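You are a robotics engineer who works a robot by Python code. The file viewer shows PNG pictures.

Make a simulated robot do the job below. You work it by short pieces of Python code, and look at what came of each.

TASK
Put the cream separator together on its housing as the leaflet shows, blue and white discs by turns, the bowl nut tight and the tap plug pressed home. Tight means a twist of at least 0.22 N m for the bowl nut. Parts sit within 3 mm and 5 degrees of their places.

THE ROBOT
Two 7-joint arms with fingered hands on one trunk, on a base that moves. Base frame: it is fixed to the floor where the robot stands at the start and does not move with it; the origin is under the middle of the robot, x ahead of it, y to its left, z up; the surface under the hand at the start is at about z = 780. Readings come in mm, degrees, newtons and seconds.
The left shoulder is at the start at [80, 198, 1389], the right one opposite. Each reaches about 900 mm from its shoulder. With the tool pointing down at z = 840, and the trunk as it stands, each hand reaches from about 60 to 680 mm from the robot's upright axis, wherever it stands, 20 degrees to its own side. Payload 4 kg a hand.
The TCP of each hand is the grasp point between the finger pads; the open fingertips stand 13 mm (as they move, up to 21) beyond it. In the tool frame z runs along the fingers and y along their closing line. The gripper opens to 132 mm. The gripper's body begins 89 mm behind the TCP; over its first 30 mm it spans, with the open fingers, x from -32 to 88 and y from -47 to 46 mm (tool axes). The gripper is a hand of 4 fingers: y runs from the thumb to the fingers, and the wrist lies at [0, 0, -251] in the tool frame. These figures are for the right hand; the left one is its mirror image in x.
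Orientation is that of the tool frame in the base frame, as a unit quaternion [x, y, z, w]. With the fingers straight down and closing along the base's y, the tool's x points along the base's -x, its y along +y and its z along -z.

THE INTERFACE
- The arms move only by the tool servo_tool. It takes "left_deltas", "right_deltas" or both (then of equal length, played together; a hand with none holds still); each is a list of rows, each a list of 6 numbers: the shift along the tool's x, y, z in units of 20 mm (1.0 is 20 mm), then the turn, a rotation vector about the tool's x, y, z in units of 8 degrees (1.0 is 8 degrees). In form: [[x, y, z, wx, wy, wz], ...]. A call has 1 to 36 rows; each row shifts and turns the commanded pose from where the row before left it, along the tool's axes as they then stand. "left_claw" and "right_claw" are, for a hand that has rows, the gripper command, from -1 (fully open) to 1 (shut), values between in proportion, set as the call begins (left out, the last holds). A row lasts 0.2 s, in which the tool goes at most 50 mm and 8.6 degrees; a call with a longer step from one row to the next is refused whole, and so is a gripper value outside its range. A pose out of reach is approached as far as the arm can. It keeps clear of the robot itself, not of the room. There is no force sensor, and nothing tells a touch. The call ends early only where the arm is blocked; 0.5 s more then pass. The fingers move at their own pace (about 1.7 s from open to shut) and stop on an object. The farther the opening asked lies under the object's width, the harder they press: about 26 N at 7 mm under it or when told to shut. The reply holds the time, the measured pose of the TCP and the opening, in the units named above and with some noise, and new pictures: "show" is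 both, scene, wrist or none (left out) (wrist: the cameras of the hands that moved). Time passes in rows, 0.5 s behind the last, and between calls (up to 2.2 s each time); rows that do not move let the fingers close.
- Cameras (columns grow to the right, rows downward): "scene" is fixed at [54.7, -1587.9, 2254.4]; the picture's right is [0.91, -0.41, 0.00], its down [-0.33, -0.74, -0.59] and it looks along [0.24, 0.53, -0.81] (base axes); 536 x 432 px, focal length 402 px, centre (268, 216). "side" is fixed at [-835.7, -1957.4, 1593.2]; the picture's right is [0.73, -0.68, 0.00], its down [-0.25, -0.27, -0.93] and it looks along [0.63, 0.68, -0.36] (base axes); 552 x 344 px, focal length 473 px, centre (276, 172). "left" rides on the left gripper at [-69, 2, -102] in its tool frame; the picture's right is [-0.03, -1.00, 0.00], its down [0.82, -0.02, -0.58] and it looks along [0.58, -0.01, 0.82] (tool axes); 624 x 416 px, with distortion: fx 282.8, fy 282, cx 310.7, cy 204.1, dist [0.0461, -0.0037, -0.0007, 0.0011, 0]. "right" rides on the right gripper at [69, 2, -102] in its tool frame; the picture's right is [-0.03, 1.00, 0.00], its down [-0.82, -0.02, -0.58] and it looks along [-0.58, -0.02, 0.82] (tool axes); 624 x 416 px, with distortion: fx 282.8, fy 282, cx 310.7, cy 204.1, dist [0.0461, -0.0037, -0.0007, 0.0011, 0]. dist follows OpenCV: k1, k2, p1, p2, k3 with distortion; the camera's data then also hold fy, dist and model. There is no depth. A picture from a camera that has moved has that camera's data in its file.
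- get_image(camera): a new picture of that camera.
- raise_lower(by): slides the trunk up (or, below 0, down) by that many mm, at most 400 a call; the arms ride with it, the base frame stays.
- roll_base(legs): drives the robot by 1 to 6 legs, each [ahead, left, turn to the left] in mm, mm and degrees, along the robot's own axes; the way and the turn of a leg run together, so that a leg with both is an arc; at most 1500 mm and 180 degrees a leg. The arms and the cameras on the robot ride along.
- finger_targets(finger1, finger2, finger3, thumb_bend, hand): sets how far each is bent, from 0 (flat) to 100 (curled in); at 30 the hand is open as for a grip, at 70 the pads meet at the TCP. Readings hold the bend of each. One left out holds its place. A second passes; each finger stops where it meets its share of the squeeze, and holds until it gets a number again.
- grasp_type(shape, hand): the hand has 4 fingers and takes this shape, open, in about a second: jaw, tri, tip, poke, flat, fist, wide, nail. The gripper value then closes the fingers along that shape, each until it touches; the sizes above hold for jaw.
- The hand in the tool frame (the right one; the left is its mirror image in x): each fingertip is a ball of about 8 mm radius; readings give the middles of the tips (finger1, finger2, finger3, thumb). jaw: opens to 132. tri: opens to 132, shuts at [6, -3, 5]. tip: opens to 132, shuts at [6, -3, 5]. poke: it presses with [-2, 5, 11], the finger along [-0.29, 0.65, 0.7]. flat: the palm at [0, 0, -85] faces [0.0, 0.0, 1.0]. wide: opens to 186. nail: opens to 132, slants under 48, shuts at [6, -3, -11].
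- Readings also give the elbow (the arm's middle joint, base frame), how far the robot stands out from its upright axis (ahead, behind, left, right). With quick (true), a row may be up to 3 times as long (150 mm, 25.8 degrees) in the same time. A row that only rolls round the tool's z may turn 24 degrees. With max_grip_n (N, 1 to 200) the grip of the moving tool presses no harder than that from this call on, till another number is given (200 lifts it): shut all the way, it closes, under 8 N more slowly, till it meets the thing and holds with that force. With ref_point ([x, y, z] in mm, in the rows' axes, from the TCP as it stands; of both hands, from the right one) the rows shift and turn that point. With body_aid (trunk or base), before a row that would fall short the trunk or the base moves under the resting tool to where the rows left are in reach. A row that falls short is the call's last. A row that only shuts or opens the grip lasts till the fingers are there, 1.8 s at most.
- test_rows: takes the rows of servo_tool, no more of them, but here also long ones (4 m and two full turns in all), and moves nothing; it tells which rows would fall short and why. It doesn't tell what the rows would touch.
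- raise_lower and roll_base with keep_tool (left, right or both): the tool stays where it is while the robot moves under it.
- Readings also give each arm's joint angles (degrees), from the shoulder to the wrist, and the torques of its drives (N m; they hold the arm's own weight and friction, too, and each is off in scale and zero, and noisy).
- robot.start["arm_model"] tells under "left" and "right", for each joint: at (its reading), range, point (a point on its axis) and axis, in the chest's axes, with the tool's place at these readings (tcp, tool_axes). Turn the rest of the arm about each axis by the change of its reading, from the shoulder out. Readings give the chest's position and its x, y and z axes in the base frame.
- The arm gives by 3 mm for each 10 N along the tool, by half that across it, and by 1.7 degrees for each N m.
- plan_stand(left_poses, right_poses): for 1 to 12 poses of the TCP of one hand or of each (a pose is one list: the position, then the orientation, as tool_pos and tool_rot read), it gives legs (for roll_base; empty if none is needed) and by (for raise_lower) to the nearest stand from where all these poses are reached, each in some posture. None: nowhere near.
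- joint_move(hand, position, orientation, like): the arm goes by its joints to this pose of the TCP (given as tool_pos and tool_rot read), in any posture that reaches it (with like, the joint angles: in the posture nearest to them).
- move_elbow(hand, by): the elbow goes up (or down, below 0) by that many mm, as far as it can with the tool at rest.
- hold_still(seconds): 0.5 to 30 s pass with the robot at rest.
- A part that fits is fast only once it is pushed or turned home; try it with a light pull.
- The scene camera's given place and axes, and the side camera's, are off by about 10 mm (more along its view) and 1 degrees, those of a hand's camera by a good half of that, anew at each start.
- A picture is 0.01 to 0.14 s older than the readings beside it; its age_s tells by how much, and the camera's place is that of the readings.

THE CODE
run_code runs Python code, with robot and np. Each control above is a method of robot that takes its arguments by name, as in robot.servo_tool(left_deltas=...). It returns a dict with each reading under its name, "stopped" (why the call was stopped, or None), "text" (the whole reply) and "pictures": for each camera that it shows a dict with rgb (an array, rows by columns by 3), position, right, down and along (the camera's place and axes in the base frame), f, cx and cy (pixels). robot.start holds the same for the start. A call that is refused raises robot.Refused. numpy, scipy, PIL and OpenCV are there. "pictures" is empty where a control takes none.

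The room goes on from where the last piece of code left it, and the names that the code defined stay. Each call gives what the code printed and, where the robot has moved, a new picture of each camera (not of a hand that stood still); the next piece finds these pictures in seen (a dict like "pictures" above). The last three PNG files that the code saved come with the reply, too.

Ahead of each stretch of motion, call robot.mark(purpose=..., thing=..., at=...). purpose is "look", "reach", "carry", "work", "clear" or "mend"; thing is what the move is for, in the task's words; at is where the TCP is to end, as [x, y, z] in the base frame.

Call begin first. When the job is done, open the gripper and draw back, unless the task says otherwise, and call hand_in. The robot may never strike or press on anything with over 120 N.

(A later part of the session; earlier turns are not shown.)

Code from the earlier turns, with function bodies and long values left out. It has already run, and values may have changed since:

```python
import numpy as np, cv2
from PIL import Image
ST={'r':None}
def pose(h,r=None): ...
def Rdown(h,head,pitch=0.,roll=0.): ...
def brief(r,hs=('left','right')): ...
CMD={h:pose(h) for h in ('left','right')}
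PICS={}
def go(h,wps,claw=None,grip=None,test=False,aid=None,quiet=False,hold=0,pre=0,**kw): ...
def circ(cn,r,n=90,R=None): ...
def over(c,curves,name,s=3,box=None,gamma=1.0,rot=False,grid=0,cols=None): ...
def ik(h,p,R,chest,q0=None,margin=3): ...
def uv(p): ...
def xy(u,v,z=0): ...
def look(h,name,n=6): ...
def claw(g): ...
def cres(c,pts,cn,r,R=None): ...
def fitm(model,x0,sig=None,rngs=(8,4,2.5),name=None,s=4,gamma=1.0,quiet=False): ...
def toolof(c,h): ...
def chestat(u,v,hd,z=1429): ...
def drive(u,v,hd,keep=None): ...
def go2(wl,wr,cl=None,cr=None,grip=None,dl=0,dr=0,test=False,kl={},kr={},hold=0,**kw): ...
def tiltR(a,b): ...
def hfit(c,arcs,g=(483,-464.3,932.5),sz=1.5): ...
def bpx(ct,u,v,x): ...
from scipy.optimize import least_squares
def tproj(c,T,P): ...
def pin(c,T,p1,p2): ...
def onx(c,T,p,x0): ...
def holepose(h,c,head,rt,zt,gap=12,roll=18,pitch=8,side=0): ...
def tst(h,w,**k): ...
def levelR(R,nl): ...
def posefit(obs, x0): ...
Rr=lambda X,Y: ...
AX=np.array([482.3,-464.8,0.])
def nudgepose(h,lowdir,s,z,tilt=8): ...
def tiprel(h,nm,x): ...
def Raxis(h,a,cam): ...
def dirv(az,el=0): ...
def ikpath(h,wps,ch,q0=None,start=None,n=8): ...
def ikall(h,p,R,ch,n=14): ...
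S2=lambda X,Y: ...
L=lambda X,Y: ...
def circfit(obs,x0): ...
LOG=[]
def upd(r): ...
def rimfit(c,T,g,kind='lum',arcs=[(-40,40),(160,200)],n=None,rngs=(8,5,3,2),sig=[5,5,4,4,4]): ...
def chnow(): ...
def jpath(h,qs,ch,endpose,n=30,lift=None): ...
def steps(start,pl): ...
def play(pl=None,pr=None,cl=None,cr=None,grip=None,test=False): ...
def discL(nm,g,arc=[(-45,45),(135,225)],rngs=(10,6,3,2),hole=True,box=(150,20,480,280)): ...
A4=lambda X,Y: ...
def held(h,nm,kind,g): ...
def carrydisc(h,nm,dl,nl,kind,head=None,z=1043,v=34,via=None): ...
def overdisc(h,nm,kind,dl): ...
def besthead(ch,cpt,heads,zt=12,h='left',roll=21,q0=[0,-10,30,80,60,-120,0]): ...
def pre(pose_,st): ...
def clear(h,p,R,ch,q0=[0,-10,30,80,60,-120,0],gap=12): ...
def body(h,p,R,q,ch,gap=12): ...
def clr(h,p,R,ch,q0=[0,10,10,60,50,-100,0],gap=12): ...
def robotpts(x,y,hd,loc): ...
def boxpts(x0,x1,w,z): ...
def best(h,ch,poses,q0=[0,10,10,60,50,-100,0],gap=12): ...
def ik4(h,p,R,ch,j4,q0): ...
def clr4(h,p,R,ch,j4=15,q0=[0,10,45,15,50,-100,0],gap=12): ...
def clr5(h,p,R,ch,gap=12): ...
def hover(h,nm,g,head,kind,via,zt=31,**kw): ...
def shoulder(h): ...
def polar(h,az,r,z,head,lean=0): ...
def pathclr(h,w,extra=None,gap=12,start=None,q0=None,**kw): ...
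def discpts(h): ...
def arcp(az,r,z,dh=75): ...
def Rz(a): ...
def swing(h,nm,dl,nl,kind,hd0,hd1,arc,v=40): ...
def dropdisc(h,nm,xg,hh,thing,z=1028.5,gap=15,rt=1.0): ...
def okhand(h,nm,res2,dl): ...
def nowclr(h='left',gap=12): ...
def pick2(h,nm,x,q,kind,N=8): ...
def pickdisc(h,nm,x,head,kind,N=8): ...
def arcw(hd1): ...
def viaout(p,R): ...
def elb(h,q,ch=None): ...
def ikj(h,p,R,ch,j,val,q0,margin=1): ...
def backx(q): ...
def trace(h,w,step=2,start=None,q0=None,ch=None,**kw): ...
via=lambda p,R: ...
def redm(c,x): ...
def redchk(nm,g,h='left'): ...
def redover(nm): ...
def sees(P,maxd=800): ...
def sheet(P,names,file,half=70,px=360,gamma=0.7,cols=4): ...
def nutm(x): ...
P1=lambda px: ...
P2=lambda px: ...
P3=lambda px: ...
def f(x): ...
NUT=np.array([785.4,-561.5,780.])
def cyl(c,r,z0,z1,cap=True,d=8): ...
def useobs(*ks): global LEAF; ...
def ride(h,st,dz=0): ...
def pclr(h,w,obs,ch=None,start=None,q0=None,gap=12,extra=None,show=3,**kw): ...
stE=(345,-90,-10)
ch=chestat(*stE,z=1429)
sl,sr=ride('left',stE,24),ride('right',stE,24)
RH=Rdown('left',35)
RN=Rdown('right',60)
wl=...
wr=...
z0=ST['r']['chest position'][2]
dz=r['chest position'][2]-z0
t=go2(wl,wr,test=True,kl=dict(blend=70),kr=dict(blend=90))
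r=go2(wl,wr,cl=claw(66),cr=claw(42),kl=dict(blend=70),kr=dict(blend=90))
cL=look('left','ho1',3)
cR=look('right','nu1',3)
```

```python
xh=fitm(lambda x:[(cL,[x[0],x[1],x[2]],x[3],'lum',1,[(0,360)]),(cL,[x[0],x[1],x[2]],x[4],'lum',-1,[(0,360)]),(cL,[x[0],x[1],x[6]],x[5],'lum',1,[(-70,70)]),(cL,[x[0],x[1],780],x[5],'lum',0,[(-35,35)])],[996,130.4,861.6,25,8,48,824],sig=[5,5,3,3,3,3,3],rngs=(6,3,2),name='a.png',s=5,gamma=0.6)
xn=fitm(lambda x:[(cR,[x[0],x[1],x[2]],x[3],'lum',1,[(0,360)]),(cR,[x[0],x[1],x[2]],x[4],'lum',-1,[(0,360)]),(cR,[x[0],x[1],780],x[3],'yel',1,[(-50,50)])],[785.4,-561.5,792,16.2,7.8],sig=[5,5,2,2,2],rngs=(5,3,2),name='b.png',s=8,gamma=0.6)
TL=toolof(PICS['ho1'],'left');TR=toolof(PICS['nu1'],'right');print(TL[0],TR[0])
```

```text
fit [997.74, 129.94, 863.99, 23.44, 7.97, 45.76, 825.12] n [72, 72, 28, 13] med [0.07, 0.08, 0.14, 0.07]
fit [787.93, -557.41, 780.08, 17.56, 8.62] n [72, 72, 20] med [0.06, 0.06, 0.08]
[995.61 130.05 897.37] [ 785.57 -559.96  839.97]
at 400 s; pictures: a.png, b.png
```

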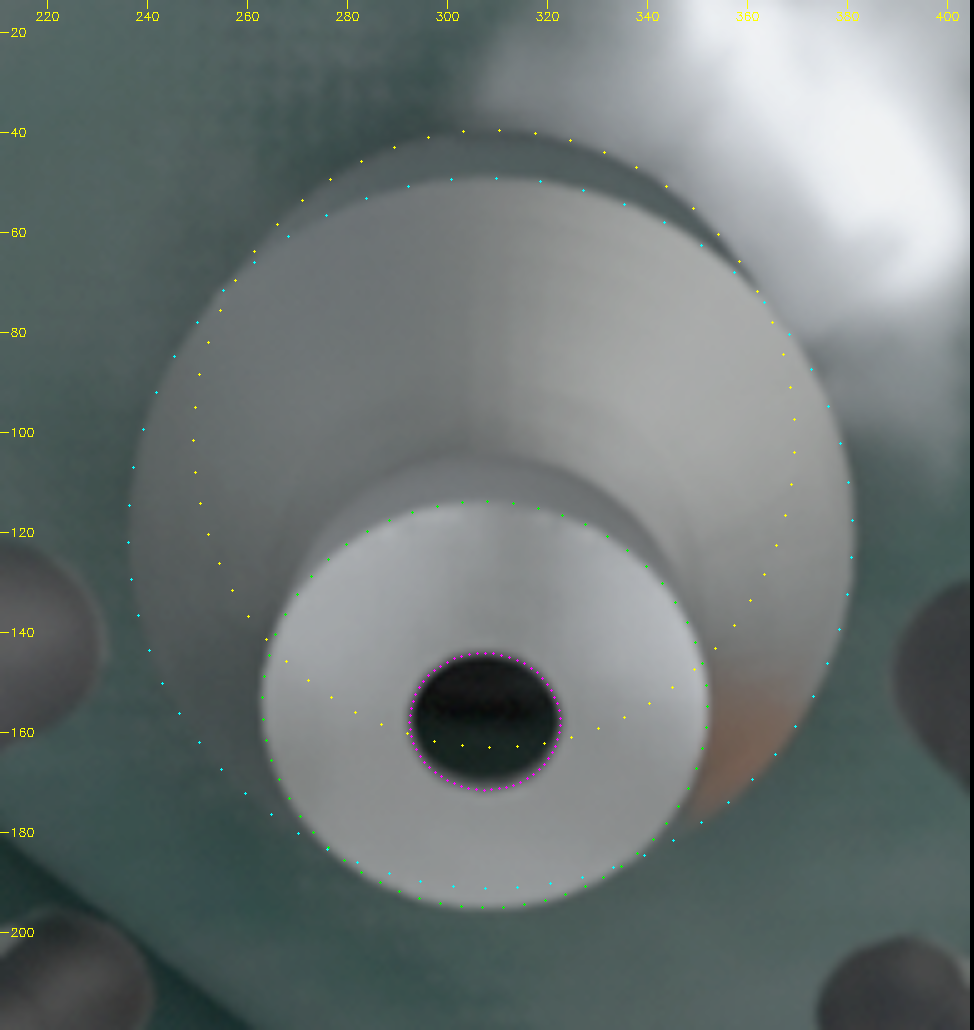

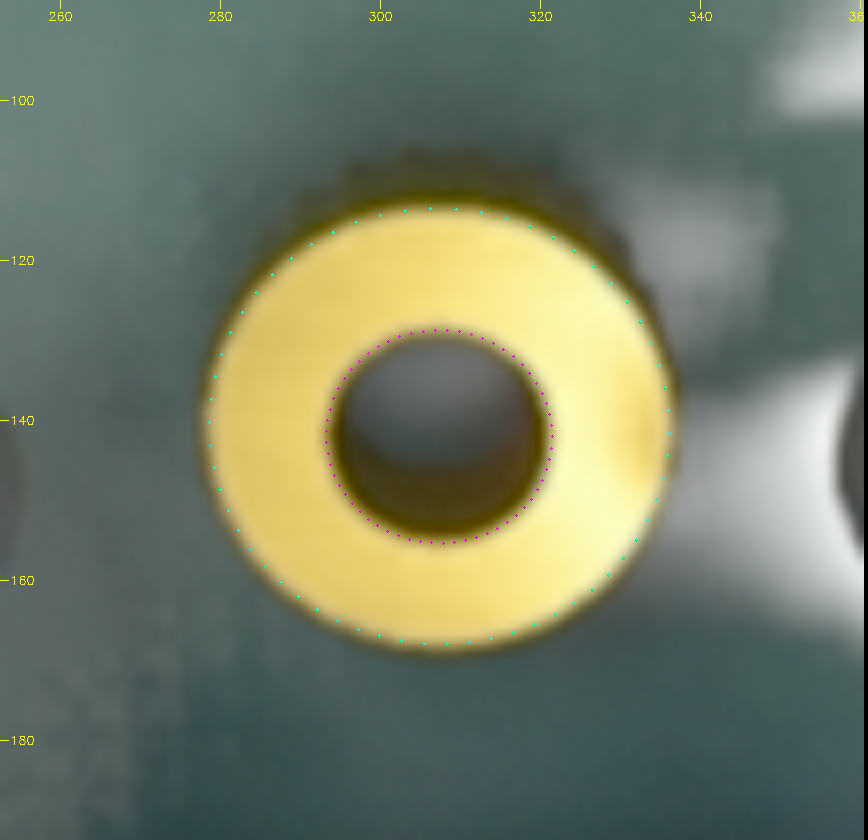

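```python
E=fitm.E
def f(x): return np.concatenate([cres(cR,E[0],[x[0],x[1],x[2]],x[3]),cres(cR,E[1],[x[0],x[1],x[2]],x[4]),3*cres(cR,np.array([(307,106.6),(291,111.5),(322,110)]),[x[0],x[1],780],x[3]+0.2),3*cres(cR,np.array([(307,146.0),(297,142),(317,142)]),[x[0],x[1],780],x[4]-0.4)])
s=least_squares(f,[785.4,-561.5,792,16.2,7.8]);xn=s.x;print(xn,np.round(s.fun[-6:]/3,2))
s=least_squares(lambda z:cres(cL,np.array([(307,104.6),(283,110),(333,112)]),[xh[0],xh[1],z[0]],xh[3]),[848]);print('neck base',s.x,s.fun)
over(cR,[circ(xn[:3],xn[3],60),circ([xn[0],xn[1],780],xn[3],60),circ([xn[0],xn[1],780],xn[4],40)],'b.png',8,(260,90,360,190),0.5,grid=10);
```

```text
[ 785.12 -561.68  792.17   16.28    8.01] [ 0.2  -0.15 -0.36  0.25 -0.81  0.22]
neck base [847.34] [ 0.89 -1.28  0.02]
at 400 s; pictures: b.png
```

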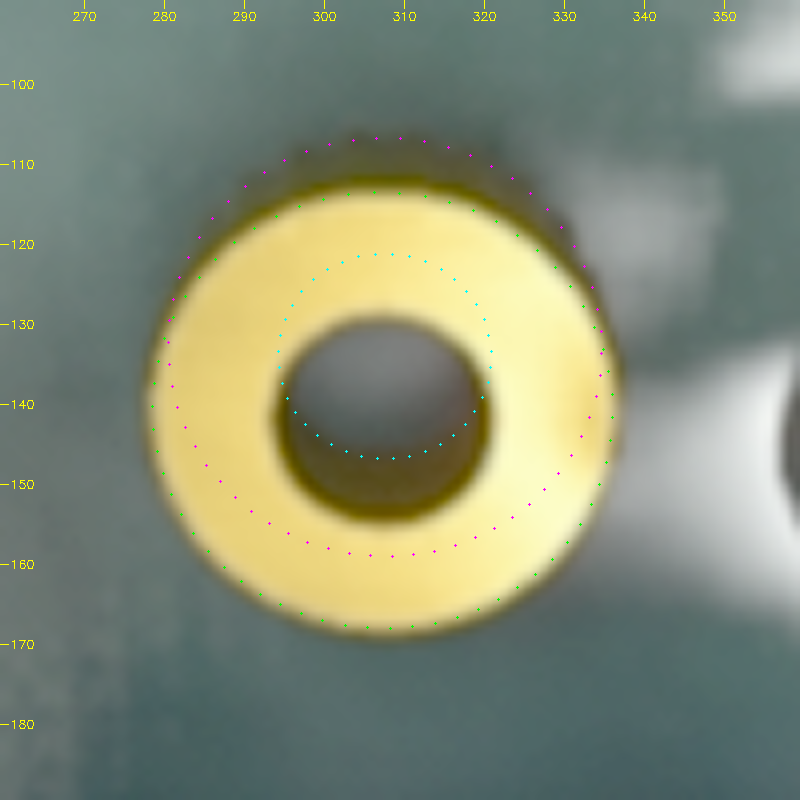

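```python
import re
print(len(LOG))
for l in LOG:
    for h in('left','right'):
        m=re.search(h+r'_shape: (\w+)',l)
        if m and m.group(1)!='jaw':
            print(re.search(r't: [\d.]+',l).group(0),h,m.group(1),re.search(h+r'_finger_gap: (.*)',l).group(1),re.search(h+r'_fingertips: (.*)',l).group(1))
print(LOG[0][:60]); print([k for k in robot.start.keys()]); print(robot.start['text'][:3000])
```

```text
88
t: 184.3
left_tool_pos: [423.4, -263.2, 1032.5]
left_tool_ro
['stopped', 'text', 't', 'left_tool_pos', 'left_tool_rot', 'left_finger_gap', 'left_shape', 'left_bend', 'left_fingertips', 'left_joint angles', 'left_joint torques', 'left_elbow', 'right_tool_pos', 'right_tool_rot', 'right_finger_gap', 'right_shape', 'right_bend', 'right_fingertips', 'right_joint angles', 'right_joint torques', 'right_elbow', 'trunk travel left (down, up)', 'robot x, y, heading', 'stands out', 'chest position', 'chest axes', 'pictures', 'arm_model']
t: 0.0
left_tool_pos: [604.6, 133.6, 986.4]
left_tool_rot: [0.0, 1.0, 0.0, -0.001]
left_finger_gap: 131.8
left_shape: jaw
left_bend: [30.0, 30.0, 30.0, 30.0]
left_fingertips: [[-17.4, 74.2, 5.0], [17.8, 74.1, 5.8], [18.0, -74.8, 5.1], [-18.5, -74.3, 5.5]]
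left_joint angles: [-6.9, 25.6, 27.0, 58.2, 123.3, 143.6, -139.8]
left_joint torques: [-0.63, 15.93, 11.19, 6.29, 0.28, 0.12, 0.04]
left_elbow: [305.5, 169.8, 1166.6]
right_tool_pos: [361.3, -239.5, 986.5]
right_tool_rot: [-0.12, 0.993, 0.001, -0.001]
right_finger_gap: 131.9
right_shape: jaw
right_bend: [30.0, 30.0, 30.0, 30.0]
right_fingertips: [[17.8, 74.1, 4.9], [-17.6, 74.4, 5.3], [-17.8, -75.0, 5.4], [17.9, -74.0, 5.1]]
right_joint angles: [8.6, -43.2, 70.1, 89.9, 110.3, 159.1, -2.2]
right_joint torques: [16.47, -2.61, 6.48, 6.78, 0.06, -0.07, -0.05]
right_elbow: [71.9, -195.8, 1132.0]
trunk travel left (down, up): [-799.0, 41.0]
robot x, y, heading: [2.7, 0.6, 0.0]
stands out: [699.0, 275.0, 275.0, 327.0]
chest position: [3.1, -0.9, 1388.7]
chest axes: [[1.0, 0.0, -0.0021], [0.0, 1.0, 0.0003], [0.0021, -0.0003, 1.0]]
at 400 s; pictures: none, as the robot has not moved
```

```python
dL=np.array([xh[0],xh[1],858.6])-TL[0];dR=np.array([xn[0],xn[1],793.6])-TR[0];print(dL,dR,TR[0]-CMD['right'][0],TL[0]-CMD['left'][0])
pL,RL_=CMD['left'];pR,RR_=CMD['right']
# the right hand's reading was noisy: take the mean of the two readings for its height
dR[2]=793.6-0.5*(TR[0][2]+pose('right')[0][2]);dL[2]=858.6-0.5*(TL[0][2]+pose('left')[0][2])
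wl=[(pL+[dL[0],dL[1],-15],RL_,15),(pL+dL,RL_,9)];wr=[(pR+[dR[0],dR[1],-20],RR_,18),(pR+dR,RR_,9)]
r=go2(wl,wr,cl=claw(54),cr=claw(34),kl=dict(blend=8),kr=dict(blend=8))
cL=look('left','ho2',3);cR=look('right','nu2',3);TL=toolof(PICS['ho2'],'left');TR=toolof(PICS['nu2'],'right')
def hoodfit(c,g,st=3,r0=23.44):
    return fitm(lambda x:[(c,x[:3],r0,'lum',0,[(-25,25),(70,110),(155,205),(250,290)],tiltR(*x[3:])),(c,x[:3],7.97,'lum',-1,[(0,360)],tiltR(*x[3:])),(c,x[:3]-tiltR(*x[3:]).apply([0,0,38.9]),45.76,'lum',0,[(-40,40)],tiltR(*x[3:]))],list(g)+[0,0],sig=[4,4,3,st,st],rngs=(5,3,2))
def nutfit(c,g,st=4):
    return fitm(lambda x:[(c,x[:3],16.28,'or',1,[(70,290)],tiltR(*x[3:])),(c,x[:3],16.28,'lum',1,[(-30,30)],tiltR(*x[3:])),(c,x[:3],8.0,'lum',-1,[(0,360)],tiltR(*x[3:]))],list(g)+[0,0],sig=[4,4,3,st,st],rngs=(5,3,2))
x1=hoodfit(cL,xh[:3],1);x2=nutfit(cR,xn[:3],1);print(TL[1].inv().apply(x1[:3]-TL[0]),TR[1].inv().apply(x2[:3]-TR[0]))
```

```text
[  2.14  -0.11 -38.77] [ -0.45  -1.72 -46.37] [ 0.17  1.54 -0.03] [-0.29 -0.35  2.37]
rows 5 [array([-1.14,  0.31,  1.53]), array([-0.15,  0.62,  2.03])]
t 401.6 stopped None base [322.4, -156.5, -21.1]
 left pos [996.9 130.6 858.6] z-axis [-0.005, -0.006, -1.0] gap 54.2 bend [54.0, 54.0, 54.0, 53.0] J [35.3, 34.1, 23.6, 16.8, 26.4, -88.7, -43.3]
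   tq [-0.44, 16.34, 11.18, 6.08, 0.27, 0.05, 0.04]
 right pos [ 784.8 -562.6  794.2] z-axis [0.003, -0.001, -1.0] gap 33.6 bend [60.0, 60.0, 60.0, 60.0] J [1.9, 24.5, 22.7, 22.6, 23.8, -82.3, -149.4]
   tq [-0.49, 15.13, 9.45, 6.32, -0.12, -0.07, -0.06]
fit [997.41, 129.5, 863.8, 0.11, -0.05] n [35, 72, 16] med [0.1, 0.28, 0.12]
fit [784.17, -561.9, 793.66, -0.24, 0.18] n [44, 12, 72] med [0.08, 0.11, 0.08]
[ 0.69  0.35 -3.85] [-0.97  0.77  0.03]
at 402 s; pictures: scene, right, left, side
```

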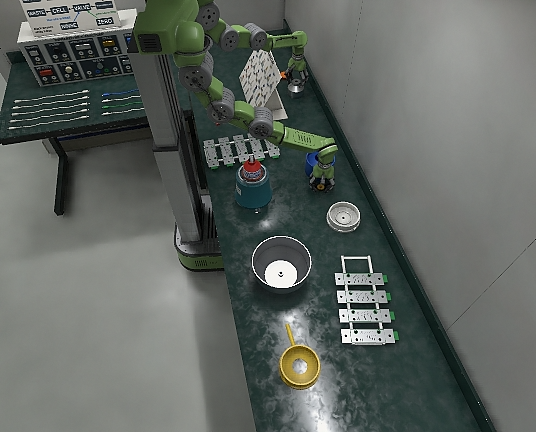

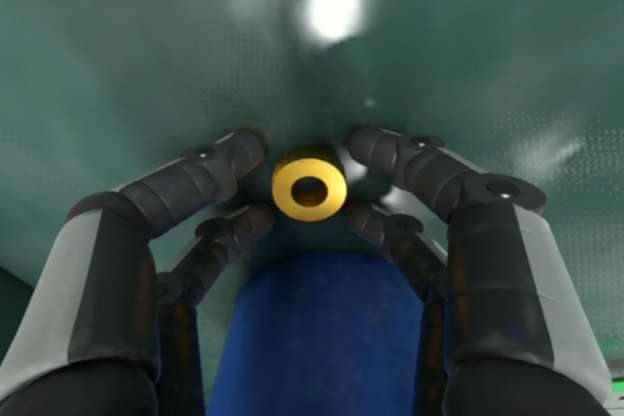

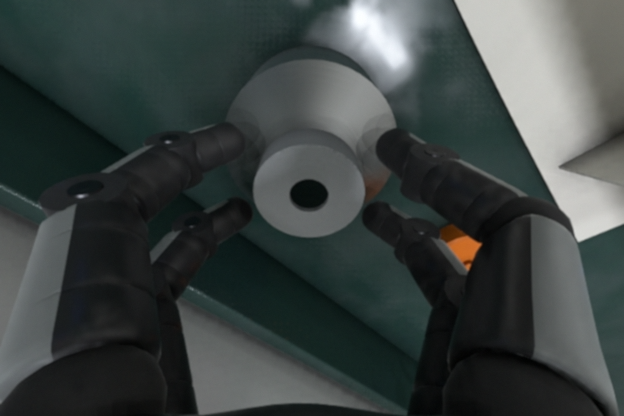

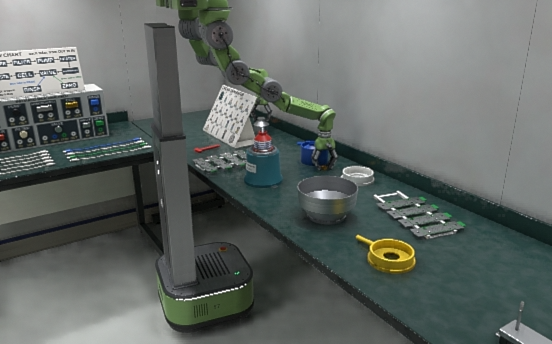

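```python
Z=[[0]*6]*6
r=upd(robot.servo_tool(left_deltas=Z,right_deltas=Z,left_claw=claw(26),right_claw=claw(9),max_grip_n=10))
def both(nl_,nr_,gl,gr):
    cL=look('left',nl_,3);cR=look('right',nr_,3);TL=toolof(PICS[nl_],'left');TR=toolof(PICS[nr_],'right')
    x1=hoodfit(cL,TL[0]+TL[1].apply(gl));x2=nutfit(cR,TR[0]+TR[1].apply(gr));a=TL[1].inv().apply(x1[:3]-TL[0]);b=TR[1].inv().apply(x2[:3]-TR[0]);print(a,b)
    print(ST['r']['left_fingertips'],ST['r']['right_fingertips'])
    i1=over(cL,[circ(x1[:3],23.44,50,tiltR(*x1[3:])),circ(x1[:3]-tiltR(*x1[3:]).apply([0,0,38.9]),45.76,70,tiltR(*x1[3:]))],None,3.5,(200,40,420,260),0.6,grid=20)
    i2=over(cR,[circ(x2[:3],16.3,50,tiltR(*x2[3:])),circ(x2[:3],8,30,tiltR(*x2[3:]))],None,3.5,(200,40,420,260),0.6,grid=20)
    Image.fromarray(np.hstack([i1,i2])).save('a.png');return x1,x2,a,b
x1,x2,a,b=both('ho3','nu3',[0,0,-4],[0,0,0])
if abs(a[2]+4)<2.5 and abs(b[2])<2.5:
    robot.mark(purpose='carry',thing='hood and bowl nut',at=[482.,-465.,1013.])
    r=go2([(CMD['left'][0]+[0,0,20],RL_,9)],[(CMD['right'][0]+[0,0,20],RR_,9)])
    x1,x2,a,b=both('ho4','nu4',a,b)
```

```text
fit [997.23, 129.38, 863.77, 0.24, 0.05] n [34, 72, 15] med [0.16, 0.28, 0.05]
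fit [785.56, -562.78, 794.18, -1.27, 1.02] n [44, 12, 72] med [0.17, 0.2, 0.12]
[ 0.51  0.59 -3.81] [-0.83 -0.91 -0.69]
[[-18.3, 22.2, 4.7], [18.5, 22.9, 5.3], [17.5, -22.3, 3.6], [-19.1, -22.0, 4.1]] [[17.7, 11.0, 4.0], [-17.1, 12.2, 4.6], [-17.5, -13.2, 4.2], [18.8, -11.6, 2.7]]
rows 3 [array([-1.24,  0.41,  1.83]), array([1.65, 1.02, 2.73])]
t 405.2 stopped None base [322.4, -156.5, -21.1]
 left pos [996.8 130.7 878.9] z-axis [-0.005, -0.006, -1.0] gap 32.4 bend [62.0, 62.0, 62.0, 60.0] J [35.3, 30.4, 30.1, 17.5, 28.3, -93.3, -41.5]
   tq [-0.8, 18.56, 12.31, 6.44, 0.26, 0.18, 0.01]
 right pos [ 786.6 -562.2  814.9] z-axis [0.003, -0.001, -1.0] gap 15.3 bend [69.0, 68.0, 68.0, 66.0] J [1.8, 20.2, 29.0, 24.7, 25.7, -87.4, -147.3]
   tq [-0.6, 15.65, 10.05, 6.47, -0.04, -0.08, -0.01]
fit [996.95, 129.18, 883.87, -0.1, 0.41] n [30, 71, 16] med [0.21, 0.24, 0.1]
fit [787.52, -561.93, 813.13, -0.97, 0.71] n [44, 12, 72] med [0.15, 0.18, 0.18]
[ 0.55  0.49 -3.74] [-0.99 -0.89 -0.46]
[[-18.3, 22.2, 4.7], [17.4, 22.0, 4.8], [17.5, -22.3, 3.6], [-19.1, -22.0, 4.1]] [[17.7, 11.0, 4.0], [-17.1, 12.2, 4.6], [-17.5, -13.2, 4.2], [18.8, -11.6, 2.7]]
at 405 s; pictures: scene, right, left, side, a.png
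```

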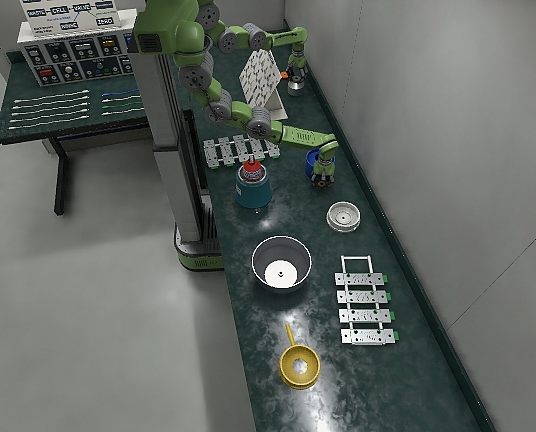

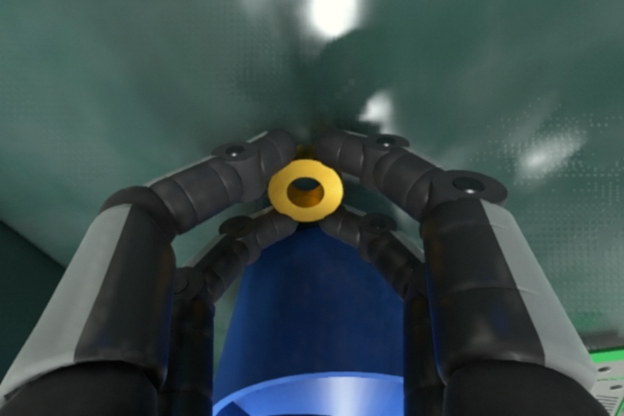

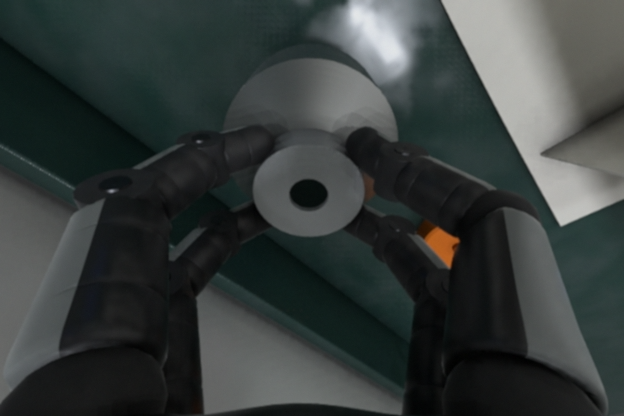

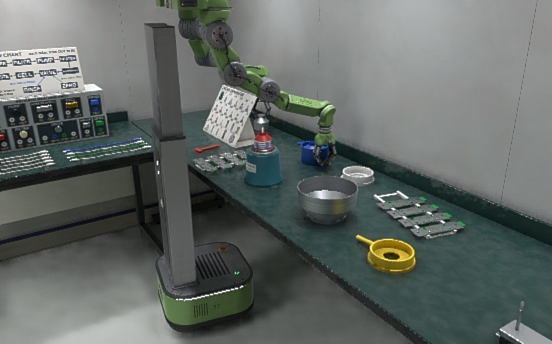

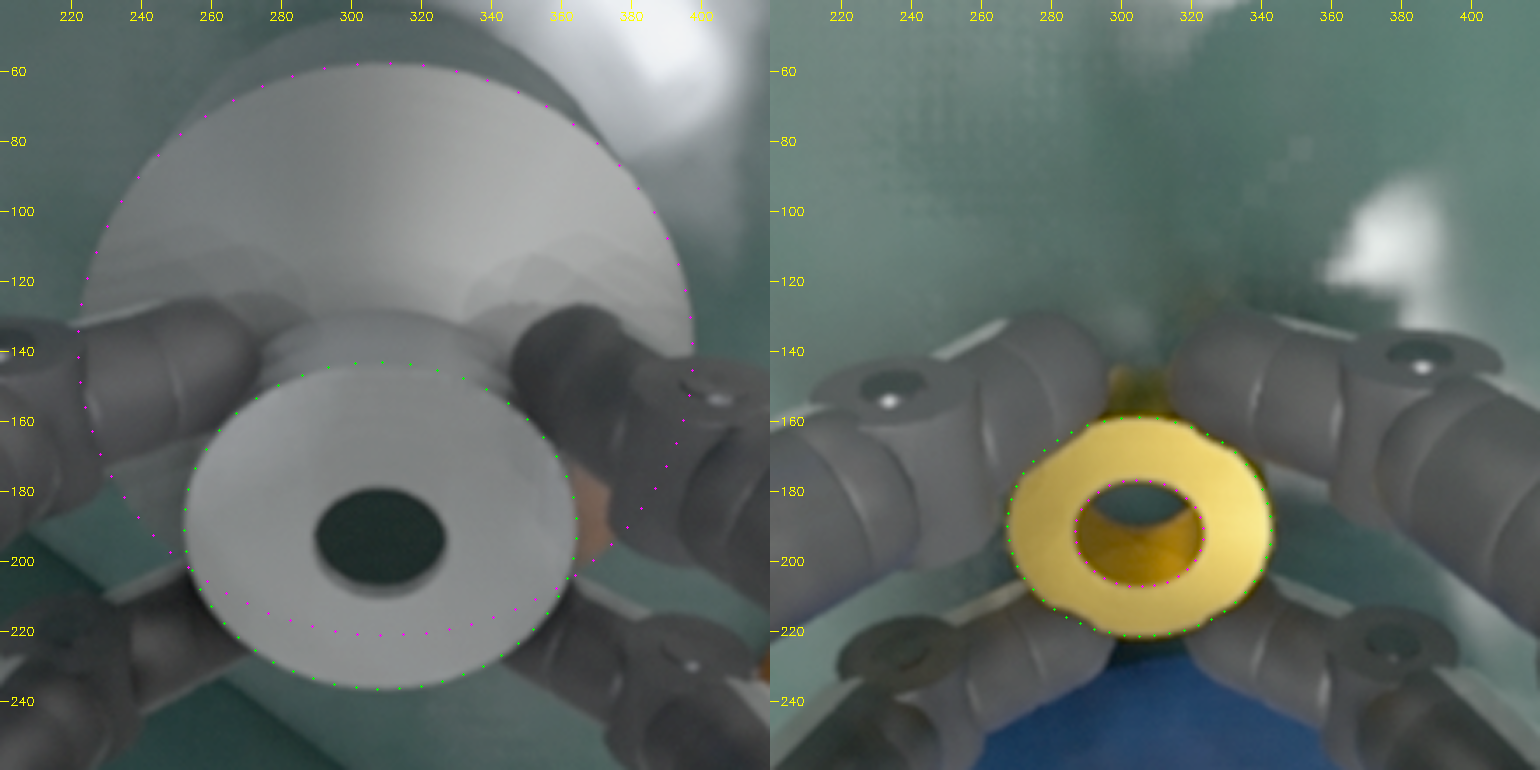

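```python
HL=a.copy();NL=b.copy()
stG=(150,-130,-10)
pL=pre((AX+[0,0,1128],RH),stG);pR=pre((xy(520,-570,1075),Rdown('right',60)),stG);print(pL[0],pR[0])
exH=np.vstack([circ([0,0,80],46,20),circ([0,0,40],46,20)])
wl=[(CMD['left'][0]+[0,-12,55],RH,25),(np.array([975,-20,950.]),RH,40),(np.array([880,-220,1060.]),RH,42),(pL[0],pL[1],42)]
wr=[(CMD['right'][0]+[-15,-22,90],RN,30),(pR[0],pR[1],35)]
ql=pclr('left',wl,('leaf','wall','housing','blue'),gap=35,extra=exH,blend=70)
qr=pclr('right',wr,('housing','blue','chamber','tank'),gap=16,blend=70)
ch=chestat(*stG,z=1429)
for h,P,R_,q in(('left',AX+[0,0,1128],RH,ql),('left',AX+[0,0,1015],RH,ql),('right',AX+[0,0,1060],Rdown('right',75),qr),('right',AX+[0,0,1030],Rdown('right',75),qr)):
    q,ep,er=ik(h,P,R_,ch,q);print(h,np.round(q),ep)
print(go2(wl,wr,test=True,kl=dict(blend=70),kr=dict(blend=70)))
```

```text
[ 681.72 -465.69 1128.  ] [ 600.77 -659.5  1075.  ]
0 [998. 128. 888.] [ 35.  30.  31.  18.  29. -95. -40.] clr 60(10) back 64 
3 [988.  58. 940.] [  28.   16.   47.   28.   36. -111.  -26.] clr 71(8) back 39 
6 [959. -52. 969.] [  15.    4.   70.   18.   36. -112.  -12.] clr 75(9) back 14 
9 [ 912. -152. 1023.] [   2.   -4.   74.   32.   47. -130.   11.] clr 81(9) back 3 
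12 [ 855. -250. 1068.] [ -12.   -5.   78.   36.   56. -142.   34.] clr 153(10)  
15 [ 780. -344. 1094.] [ -27.   -2.   80.   35.   61. -148.   54.] clr 154(10)  
18 [ 705. -436. 1120.] [ -41.   10.   78.   24.   59. -146.   65.] clr 144(10)  
20 [ 682. -466. 1128.] [ -45.   16.   76.   19.   56. -143.   67.] clr 125(10)  
left rows 21 min clr 60 at 0
0 [ 783. -566.  823.] [   2.   20.   30.   25.   26.  -89. -147.] clr 29(9) back 70 
3 [ 758. -588.  904.] [   6.    9.   40.   45.   37. -114. -140.] clr 72(9) back 34 
6 [ 696. -618.  978.] [  13.   -4.   53.   57.   50. -135. -134.] clr 89(2) back -7 
9 [ 627. -648. 1048.] [  22.  -16.   74.   57.   64. -152. -129.] clr 125(2) back -44 
11 [ 601. -660. 1075.] [  26.  -20.   83.   54.   68. -157. -129.] clr 145(2) back -54 
right rows 12 min clr 29 at 0
left [ -44.   16.   74.   20.   56. -143.   66.] 1.9589780938703846e-05
left [ -44.   12.   60.   28.   44. -125.   54.] 0.0009763439474696916
right [  -6.  -28.   84.   59.   65. -153. -115.] 0.0013006767305664502
right [  -6.  -28.   78.   62.   59. -146. -121.] 0.0003421447797577092
21 every row is in reach
left fingertips at the last pose, as now bent (base frame): [[677.0, -494.0, 1126.0], [706.0, -474.0, 1125.0], [681.0, -437.0, 1125.0], [651.0, -459.0, 1125.0]]
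right fingertips at the last pose, as now bent (base frame): [[581.0, -667.0, 1074.0], [598.0, -636.0, 1074.0], [620.0, -648.0, 1074.0], [600.0, -680.0, 1075.0]]
True
at 405 s; pictures: scene, side
```

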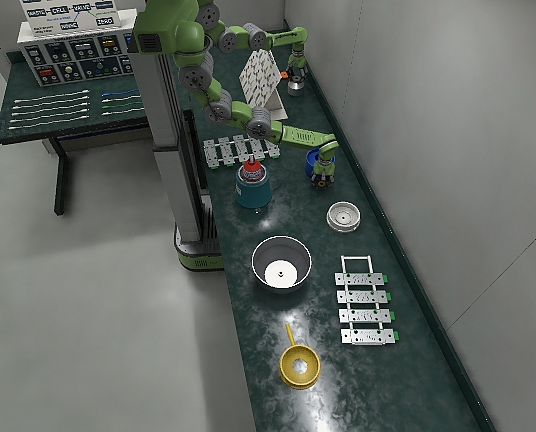

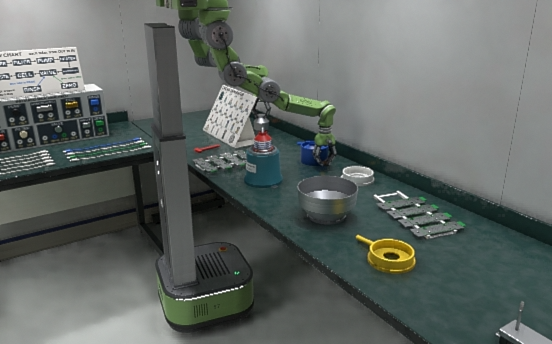

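```python
pR=pre((xy(555,-575,1045),Rdown('right',60)),stG)
wr=[(CMD['right'][0]+[-15,-22,90],RN,30),(pR[0],pR[1],30)]
qr=pclr('right',wr,('housing','blue','chamber','tank'),gap=16,blend=70,show=20)
t=go2(wl,wr,test=True,kl=dict(blend=70),kr=dict(blend=70))
if t:
    r=go2(wl,wr,kl=dict(blend=70),kr=dict(blend=70))
    x1,x2,a,b=both('ho5','nu5',HL,NL)
    if r['stopped'] is None and np.linalg.norm(a-HL)<2 and np.linalg.norm(b-NL)<2 and pose('left')[0][2]>1122:
        r=drive(*stG)
        cL=look('left','ho6',3);TL=toolof(PICS['ho6'],'left');hh=hfit(cL,[(0,360)]);print(TL[0]+TL[1].apply(HL)-hh+[0,0,932.4])
        over(cL,[circ(hh,55.5)],'b.png',4,(180,0,440,260),0.6,grid=20)
```

```text
0 [ 783. -566.  822.] [   2.   20.   30.   25.   26.  -89. -147.] clr 29(9) back 70 
11 [ 634. -671. 1045.] [  24.   -9.   68.   55.   62. -151. -132.] clr 120(2) back -26 
right rows 12 min clr 29 at 0
21 every row is in reach
left fingertips at the last pose, as now bent (base frame): [[677.0, -494.0, 1126.0], [706.0, -474.0, 1125.0], [681.0, -437.0, 1125.0], [651.0, -459.0, 1125.0]]
right fingertips at the last pose, as now bent (base frame): [[614.0, -679.0, 1044.0], [631.0, -648.0, 1044.0], [653.0, -660.0, 1044.0], [634.0, -692.0, 1045.0]]
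rows 21 [array([-5.22, -1.71,  1.4 ]), array([-1.95,  3.75,  4.3 ])]
t 410.5 stopped None base [322.4, -156.5, -21.1]
 left pos [ 676.5 -467.4 1129.4] z-axis [0.003, -0.003, -1.0] gap 32.1 bend [62.0, 62.0, 62.0, 60.0] J [-45.1, 15.4, 82.2, 11.7, 53.9, -140.1, 65.1]
   tq [-0.66, 16.36, 12.41, 7.03, 0.26, 0.16, 0.04]
 right pos [ 632.2 -667.4 1049.3] z-axis [0.004, 0.0, -1.0] gap 15.2 bend [69.0, 68.0, 68.0, 66.0] J [23.4, -16.2, 85.2, 41.0, 55.4, -141.6, -139.3]
   tq [-0.36, 11.31, 11.78, 7.41, -0.12, -0.01, -0.12]
fit [678.12, -468.31, 1132.73, -0.29, -0.36] n [34, 72, 10] med [0.31, 0.31, 0.14]
fit [634.15, -666.47, 1046.66, -1.56, -0.17] n [44, 10, 57] med [0.3, 0.32, 0.24]
[ 0.51  0.39 -3.6 ] [-1.22 -1.03  0.05]
[[-18.3, 22.2, 4.7], [17.8, 21.5, 3.7], [18.3, -21.8, 5.8], [-18.7, -22.4, 3.6]] [[17.7, 11.0, 4.0], [-17.1, 12.2, 4.6], [-17.5, -13.2, 4.2], [18.3, -11.4, 4.2]]
leg [-186.7131229276386, -71.57324566179068, 0.10000000000000142]
t 412.7 stopped None base [121.2, -157.1, -20.8]
 left pos [ 473.7 -465.7 1129.8] z-axis [0.004, -0.001, -1.0] gap 32.4 bend [62.0, 62.0, 62.0, 60.0] J [-45.1, 15.2, 82.4, 11.7, 53.9, -140.2, 65.1]
   tq [0.08, 16.39, 12.41, 7.47, 0.26, 0.22, 0.03]
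 right pos [ 429.1 -667.8 1049.6] z-axis [0.008, 0.002, -1.0] gap 15.2 bend [69.0, 68.0, 68.0, 66.0] J [23.5, -16.0, 85.0, 41.0, 55.3, -141.5, -139.4]
   tq [-1.08, 10.56, 11.01, 6.72, -0.03, -0.01, -0.03]
wanted [ 122.44 -156.23] -21.0
fit [481.61, -465.14, 933.25] n [36] med [0.11]
[  -8.34   -1.02 1133.56]
at 413 s; pictures: scene, right, left, side, a.png, b.png
```

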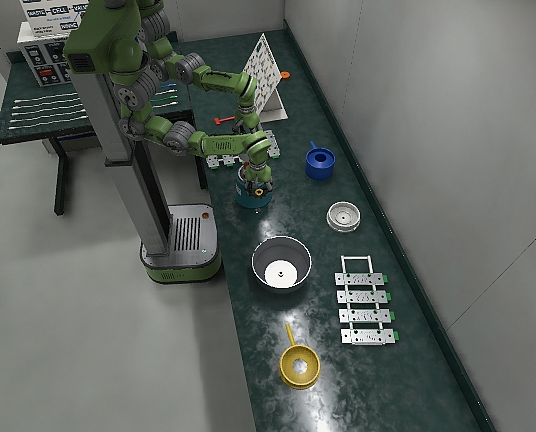

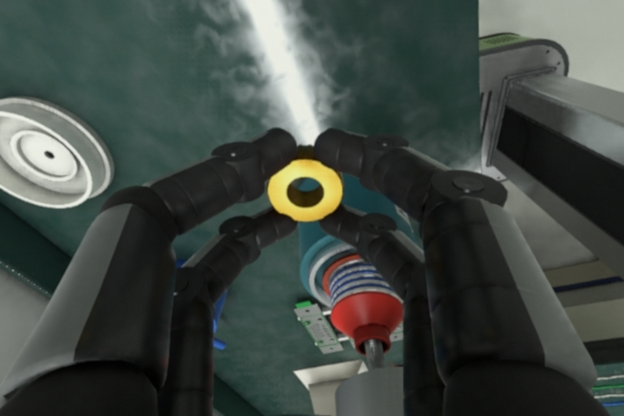

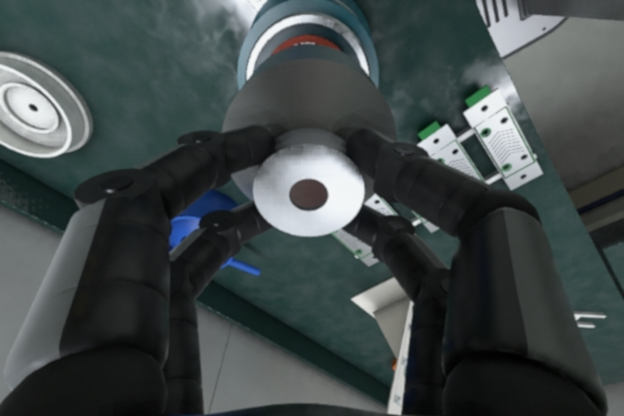

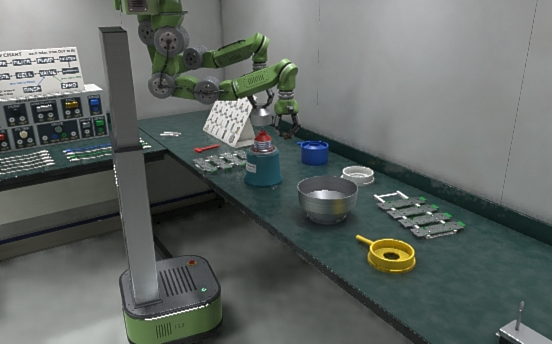

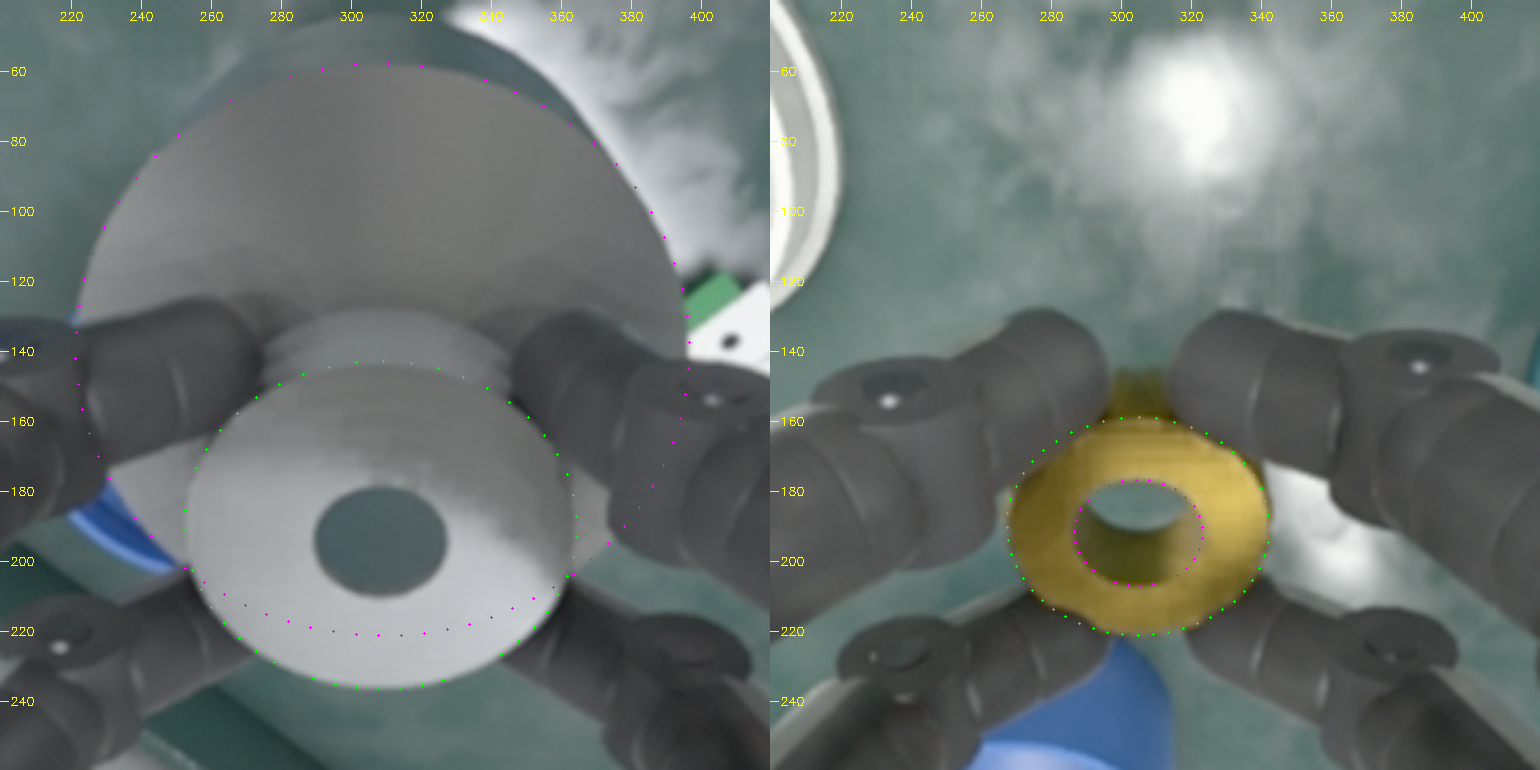

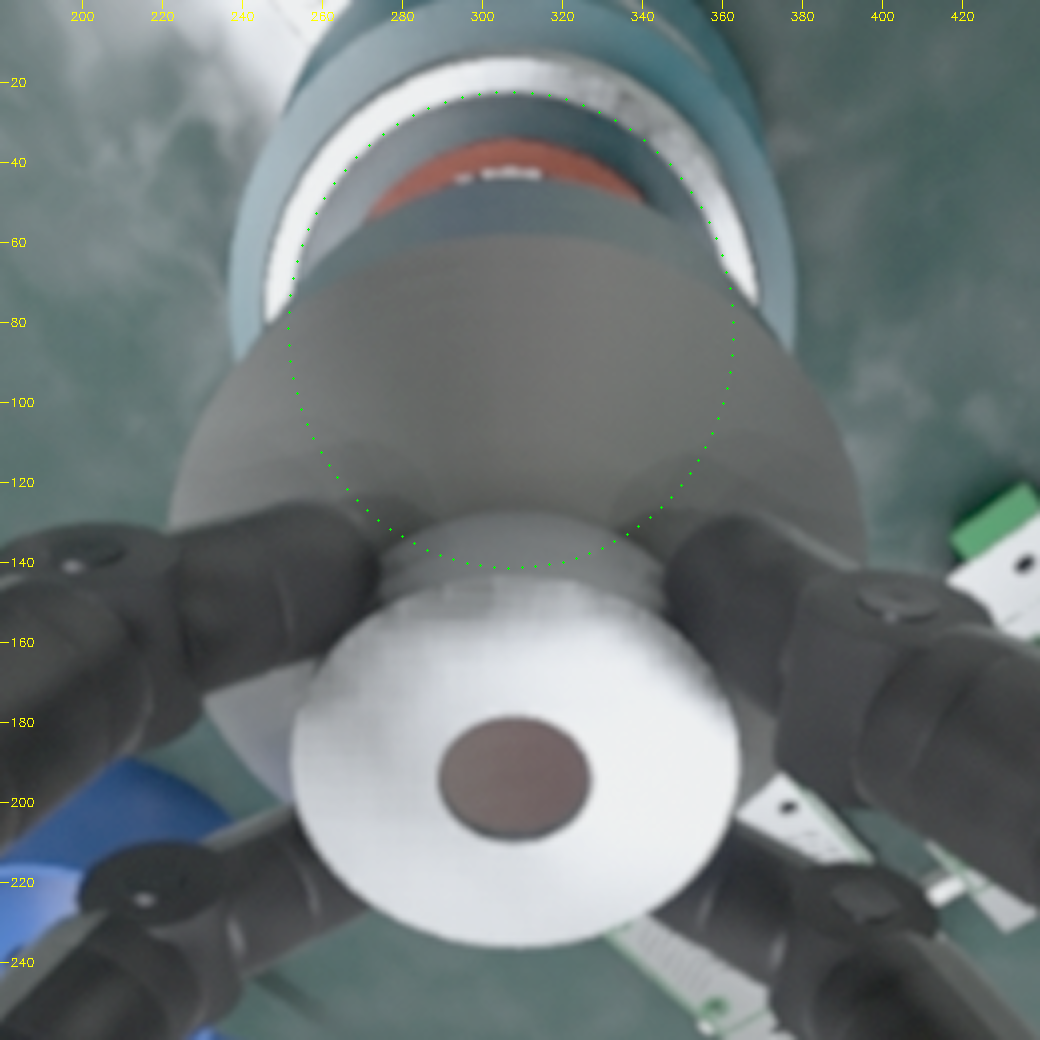

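```python
def hoodover(nm,arcs=[(-75,75)]):
    c=look('left',nm,3);T=toolof(PICS[nm],'left');hh=hfit(c,arcs);cd=T[0]+T[1].apply(HL);e=cd-hh+[0,0,932.4];print('hood top rel',e,'axis',T[1].apply([0,0,1]))
    over(c,[circ(hh,55.5),circ(cd,23.44,50),circ(cd+T[1].apply([0,0,84]),45.76),circ(hh+[0,0,98.1],7,30)],'a.png',4,(180,0,440,260),0.6,grid=20);return e
e=TL[0]+TL[1].apply(HL)-hh+[0,0,932.4]
p,R=CMD['left'];d=np.array([0,0,1068])-e
r=go('left',[(p+[d[0],d[1],-14],R,14),(p+d,R,16)],blend=8,quiet=True);brief(r,('left',))
e=hoodover('ho7')
```

```text
t 414.2 stopped None base [121.4, -157.1, -20.8]
 left pos [ 483.4 -465.1 1064.7] z-axis [0.003, -0.001, -1.0] gap 32.4 bend [62.0, 62.0, 62.0, 60.0] J [-44.3, 11.6, 74.4, 18.0, 47.1, -130.4, 57.5]
   tq [-0.49, 15.22, 13.25, 7.55, 0.32, 0.13, 0.02]
fit [482.72, -466.08, 931.53] n [30] med [0.05]
hood top rel [   2.21   -0.39 1068.59] axis [ 0. -0. -1.]
at 414 s; pictures: scene, left, side, a.png
```

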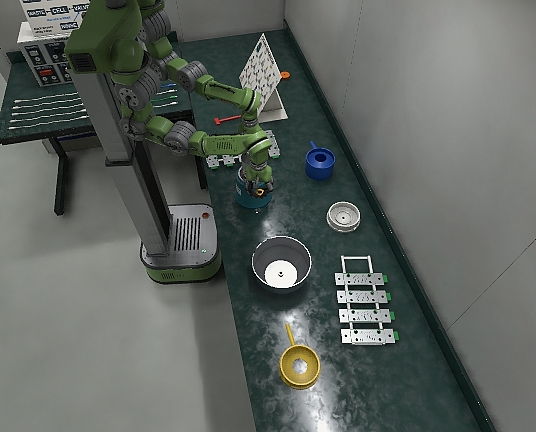

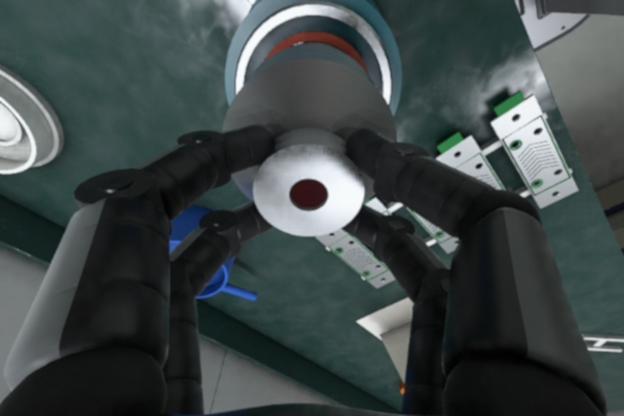

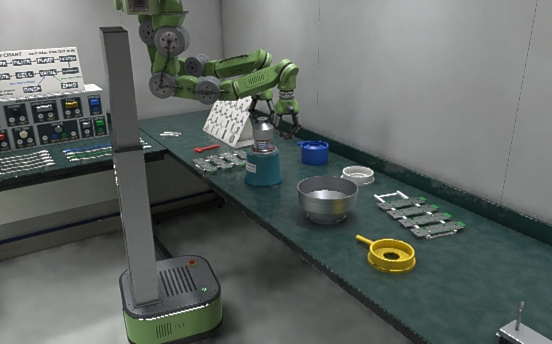

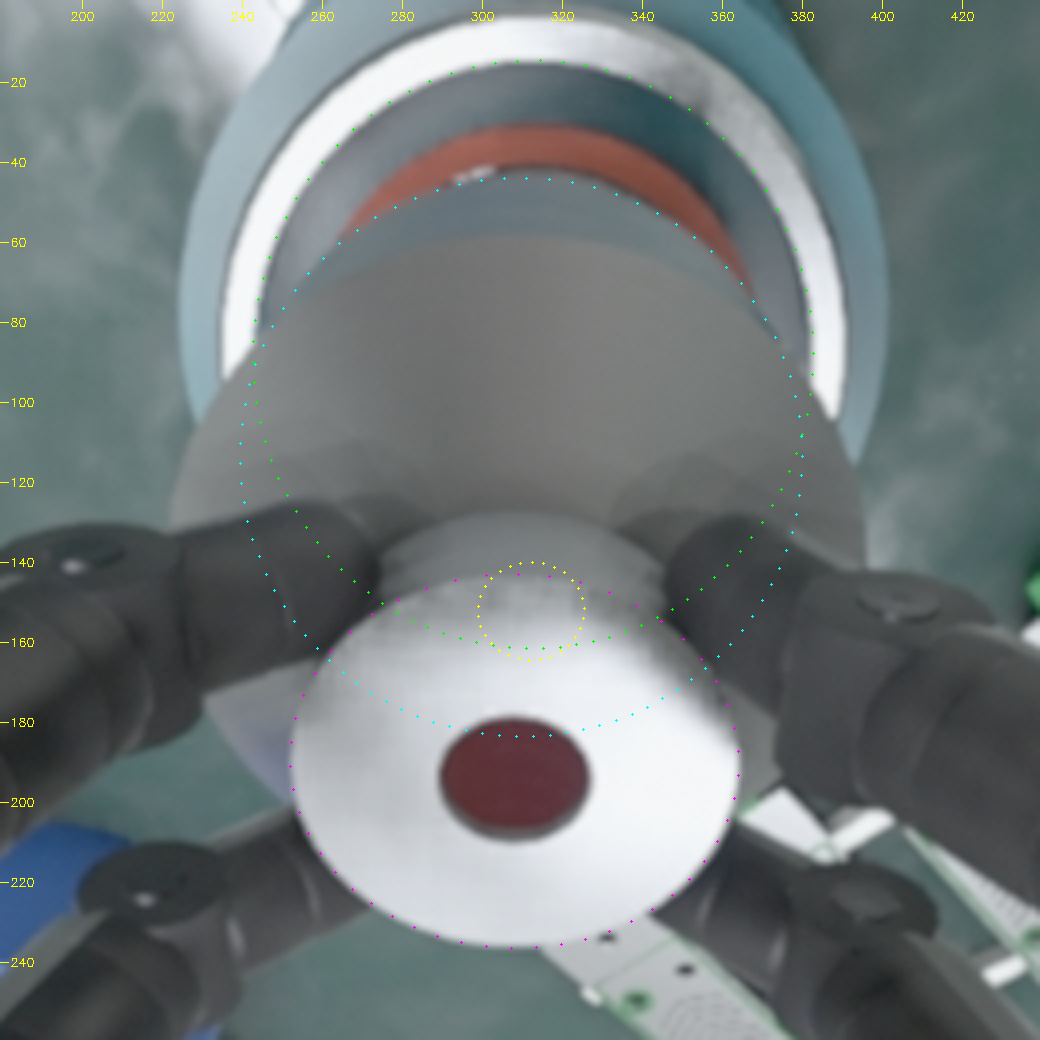

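```python
p,R=CMD['left'];d=np.array([0.2,0,1036.5])-e
r=go('left',[(p+[d[0],d[1],-8],R,8),(p+d,R,9)],blend=4,quiet=True);brief(r,('left',))
e=hoodover('ho8')
```

```text
t 415.7 stopped None base [121.4, -157.1, -20.8]
 left pos [ 480.7 -463.6 1030.6] z-axis [0.003, -0.001, -1.0] gap 32.4 bend [62.0, 62.0, 62.0, 60.0] J [-44.5, 9.8, 70.8, 20.3, 43.9, -125.3, 54.5]
   tq [-0.67, 15.59, 13.21, 7.57, 0.34, 0.16, 0.02]
fit [482.16, -464.09, 931.97] n [30] med [0.1]
hood top rel [  -0.73    0.7  1035.49] axis [ 0. -0. -1.]
at 416 s; pictures: scene, left, side, a.png
```

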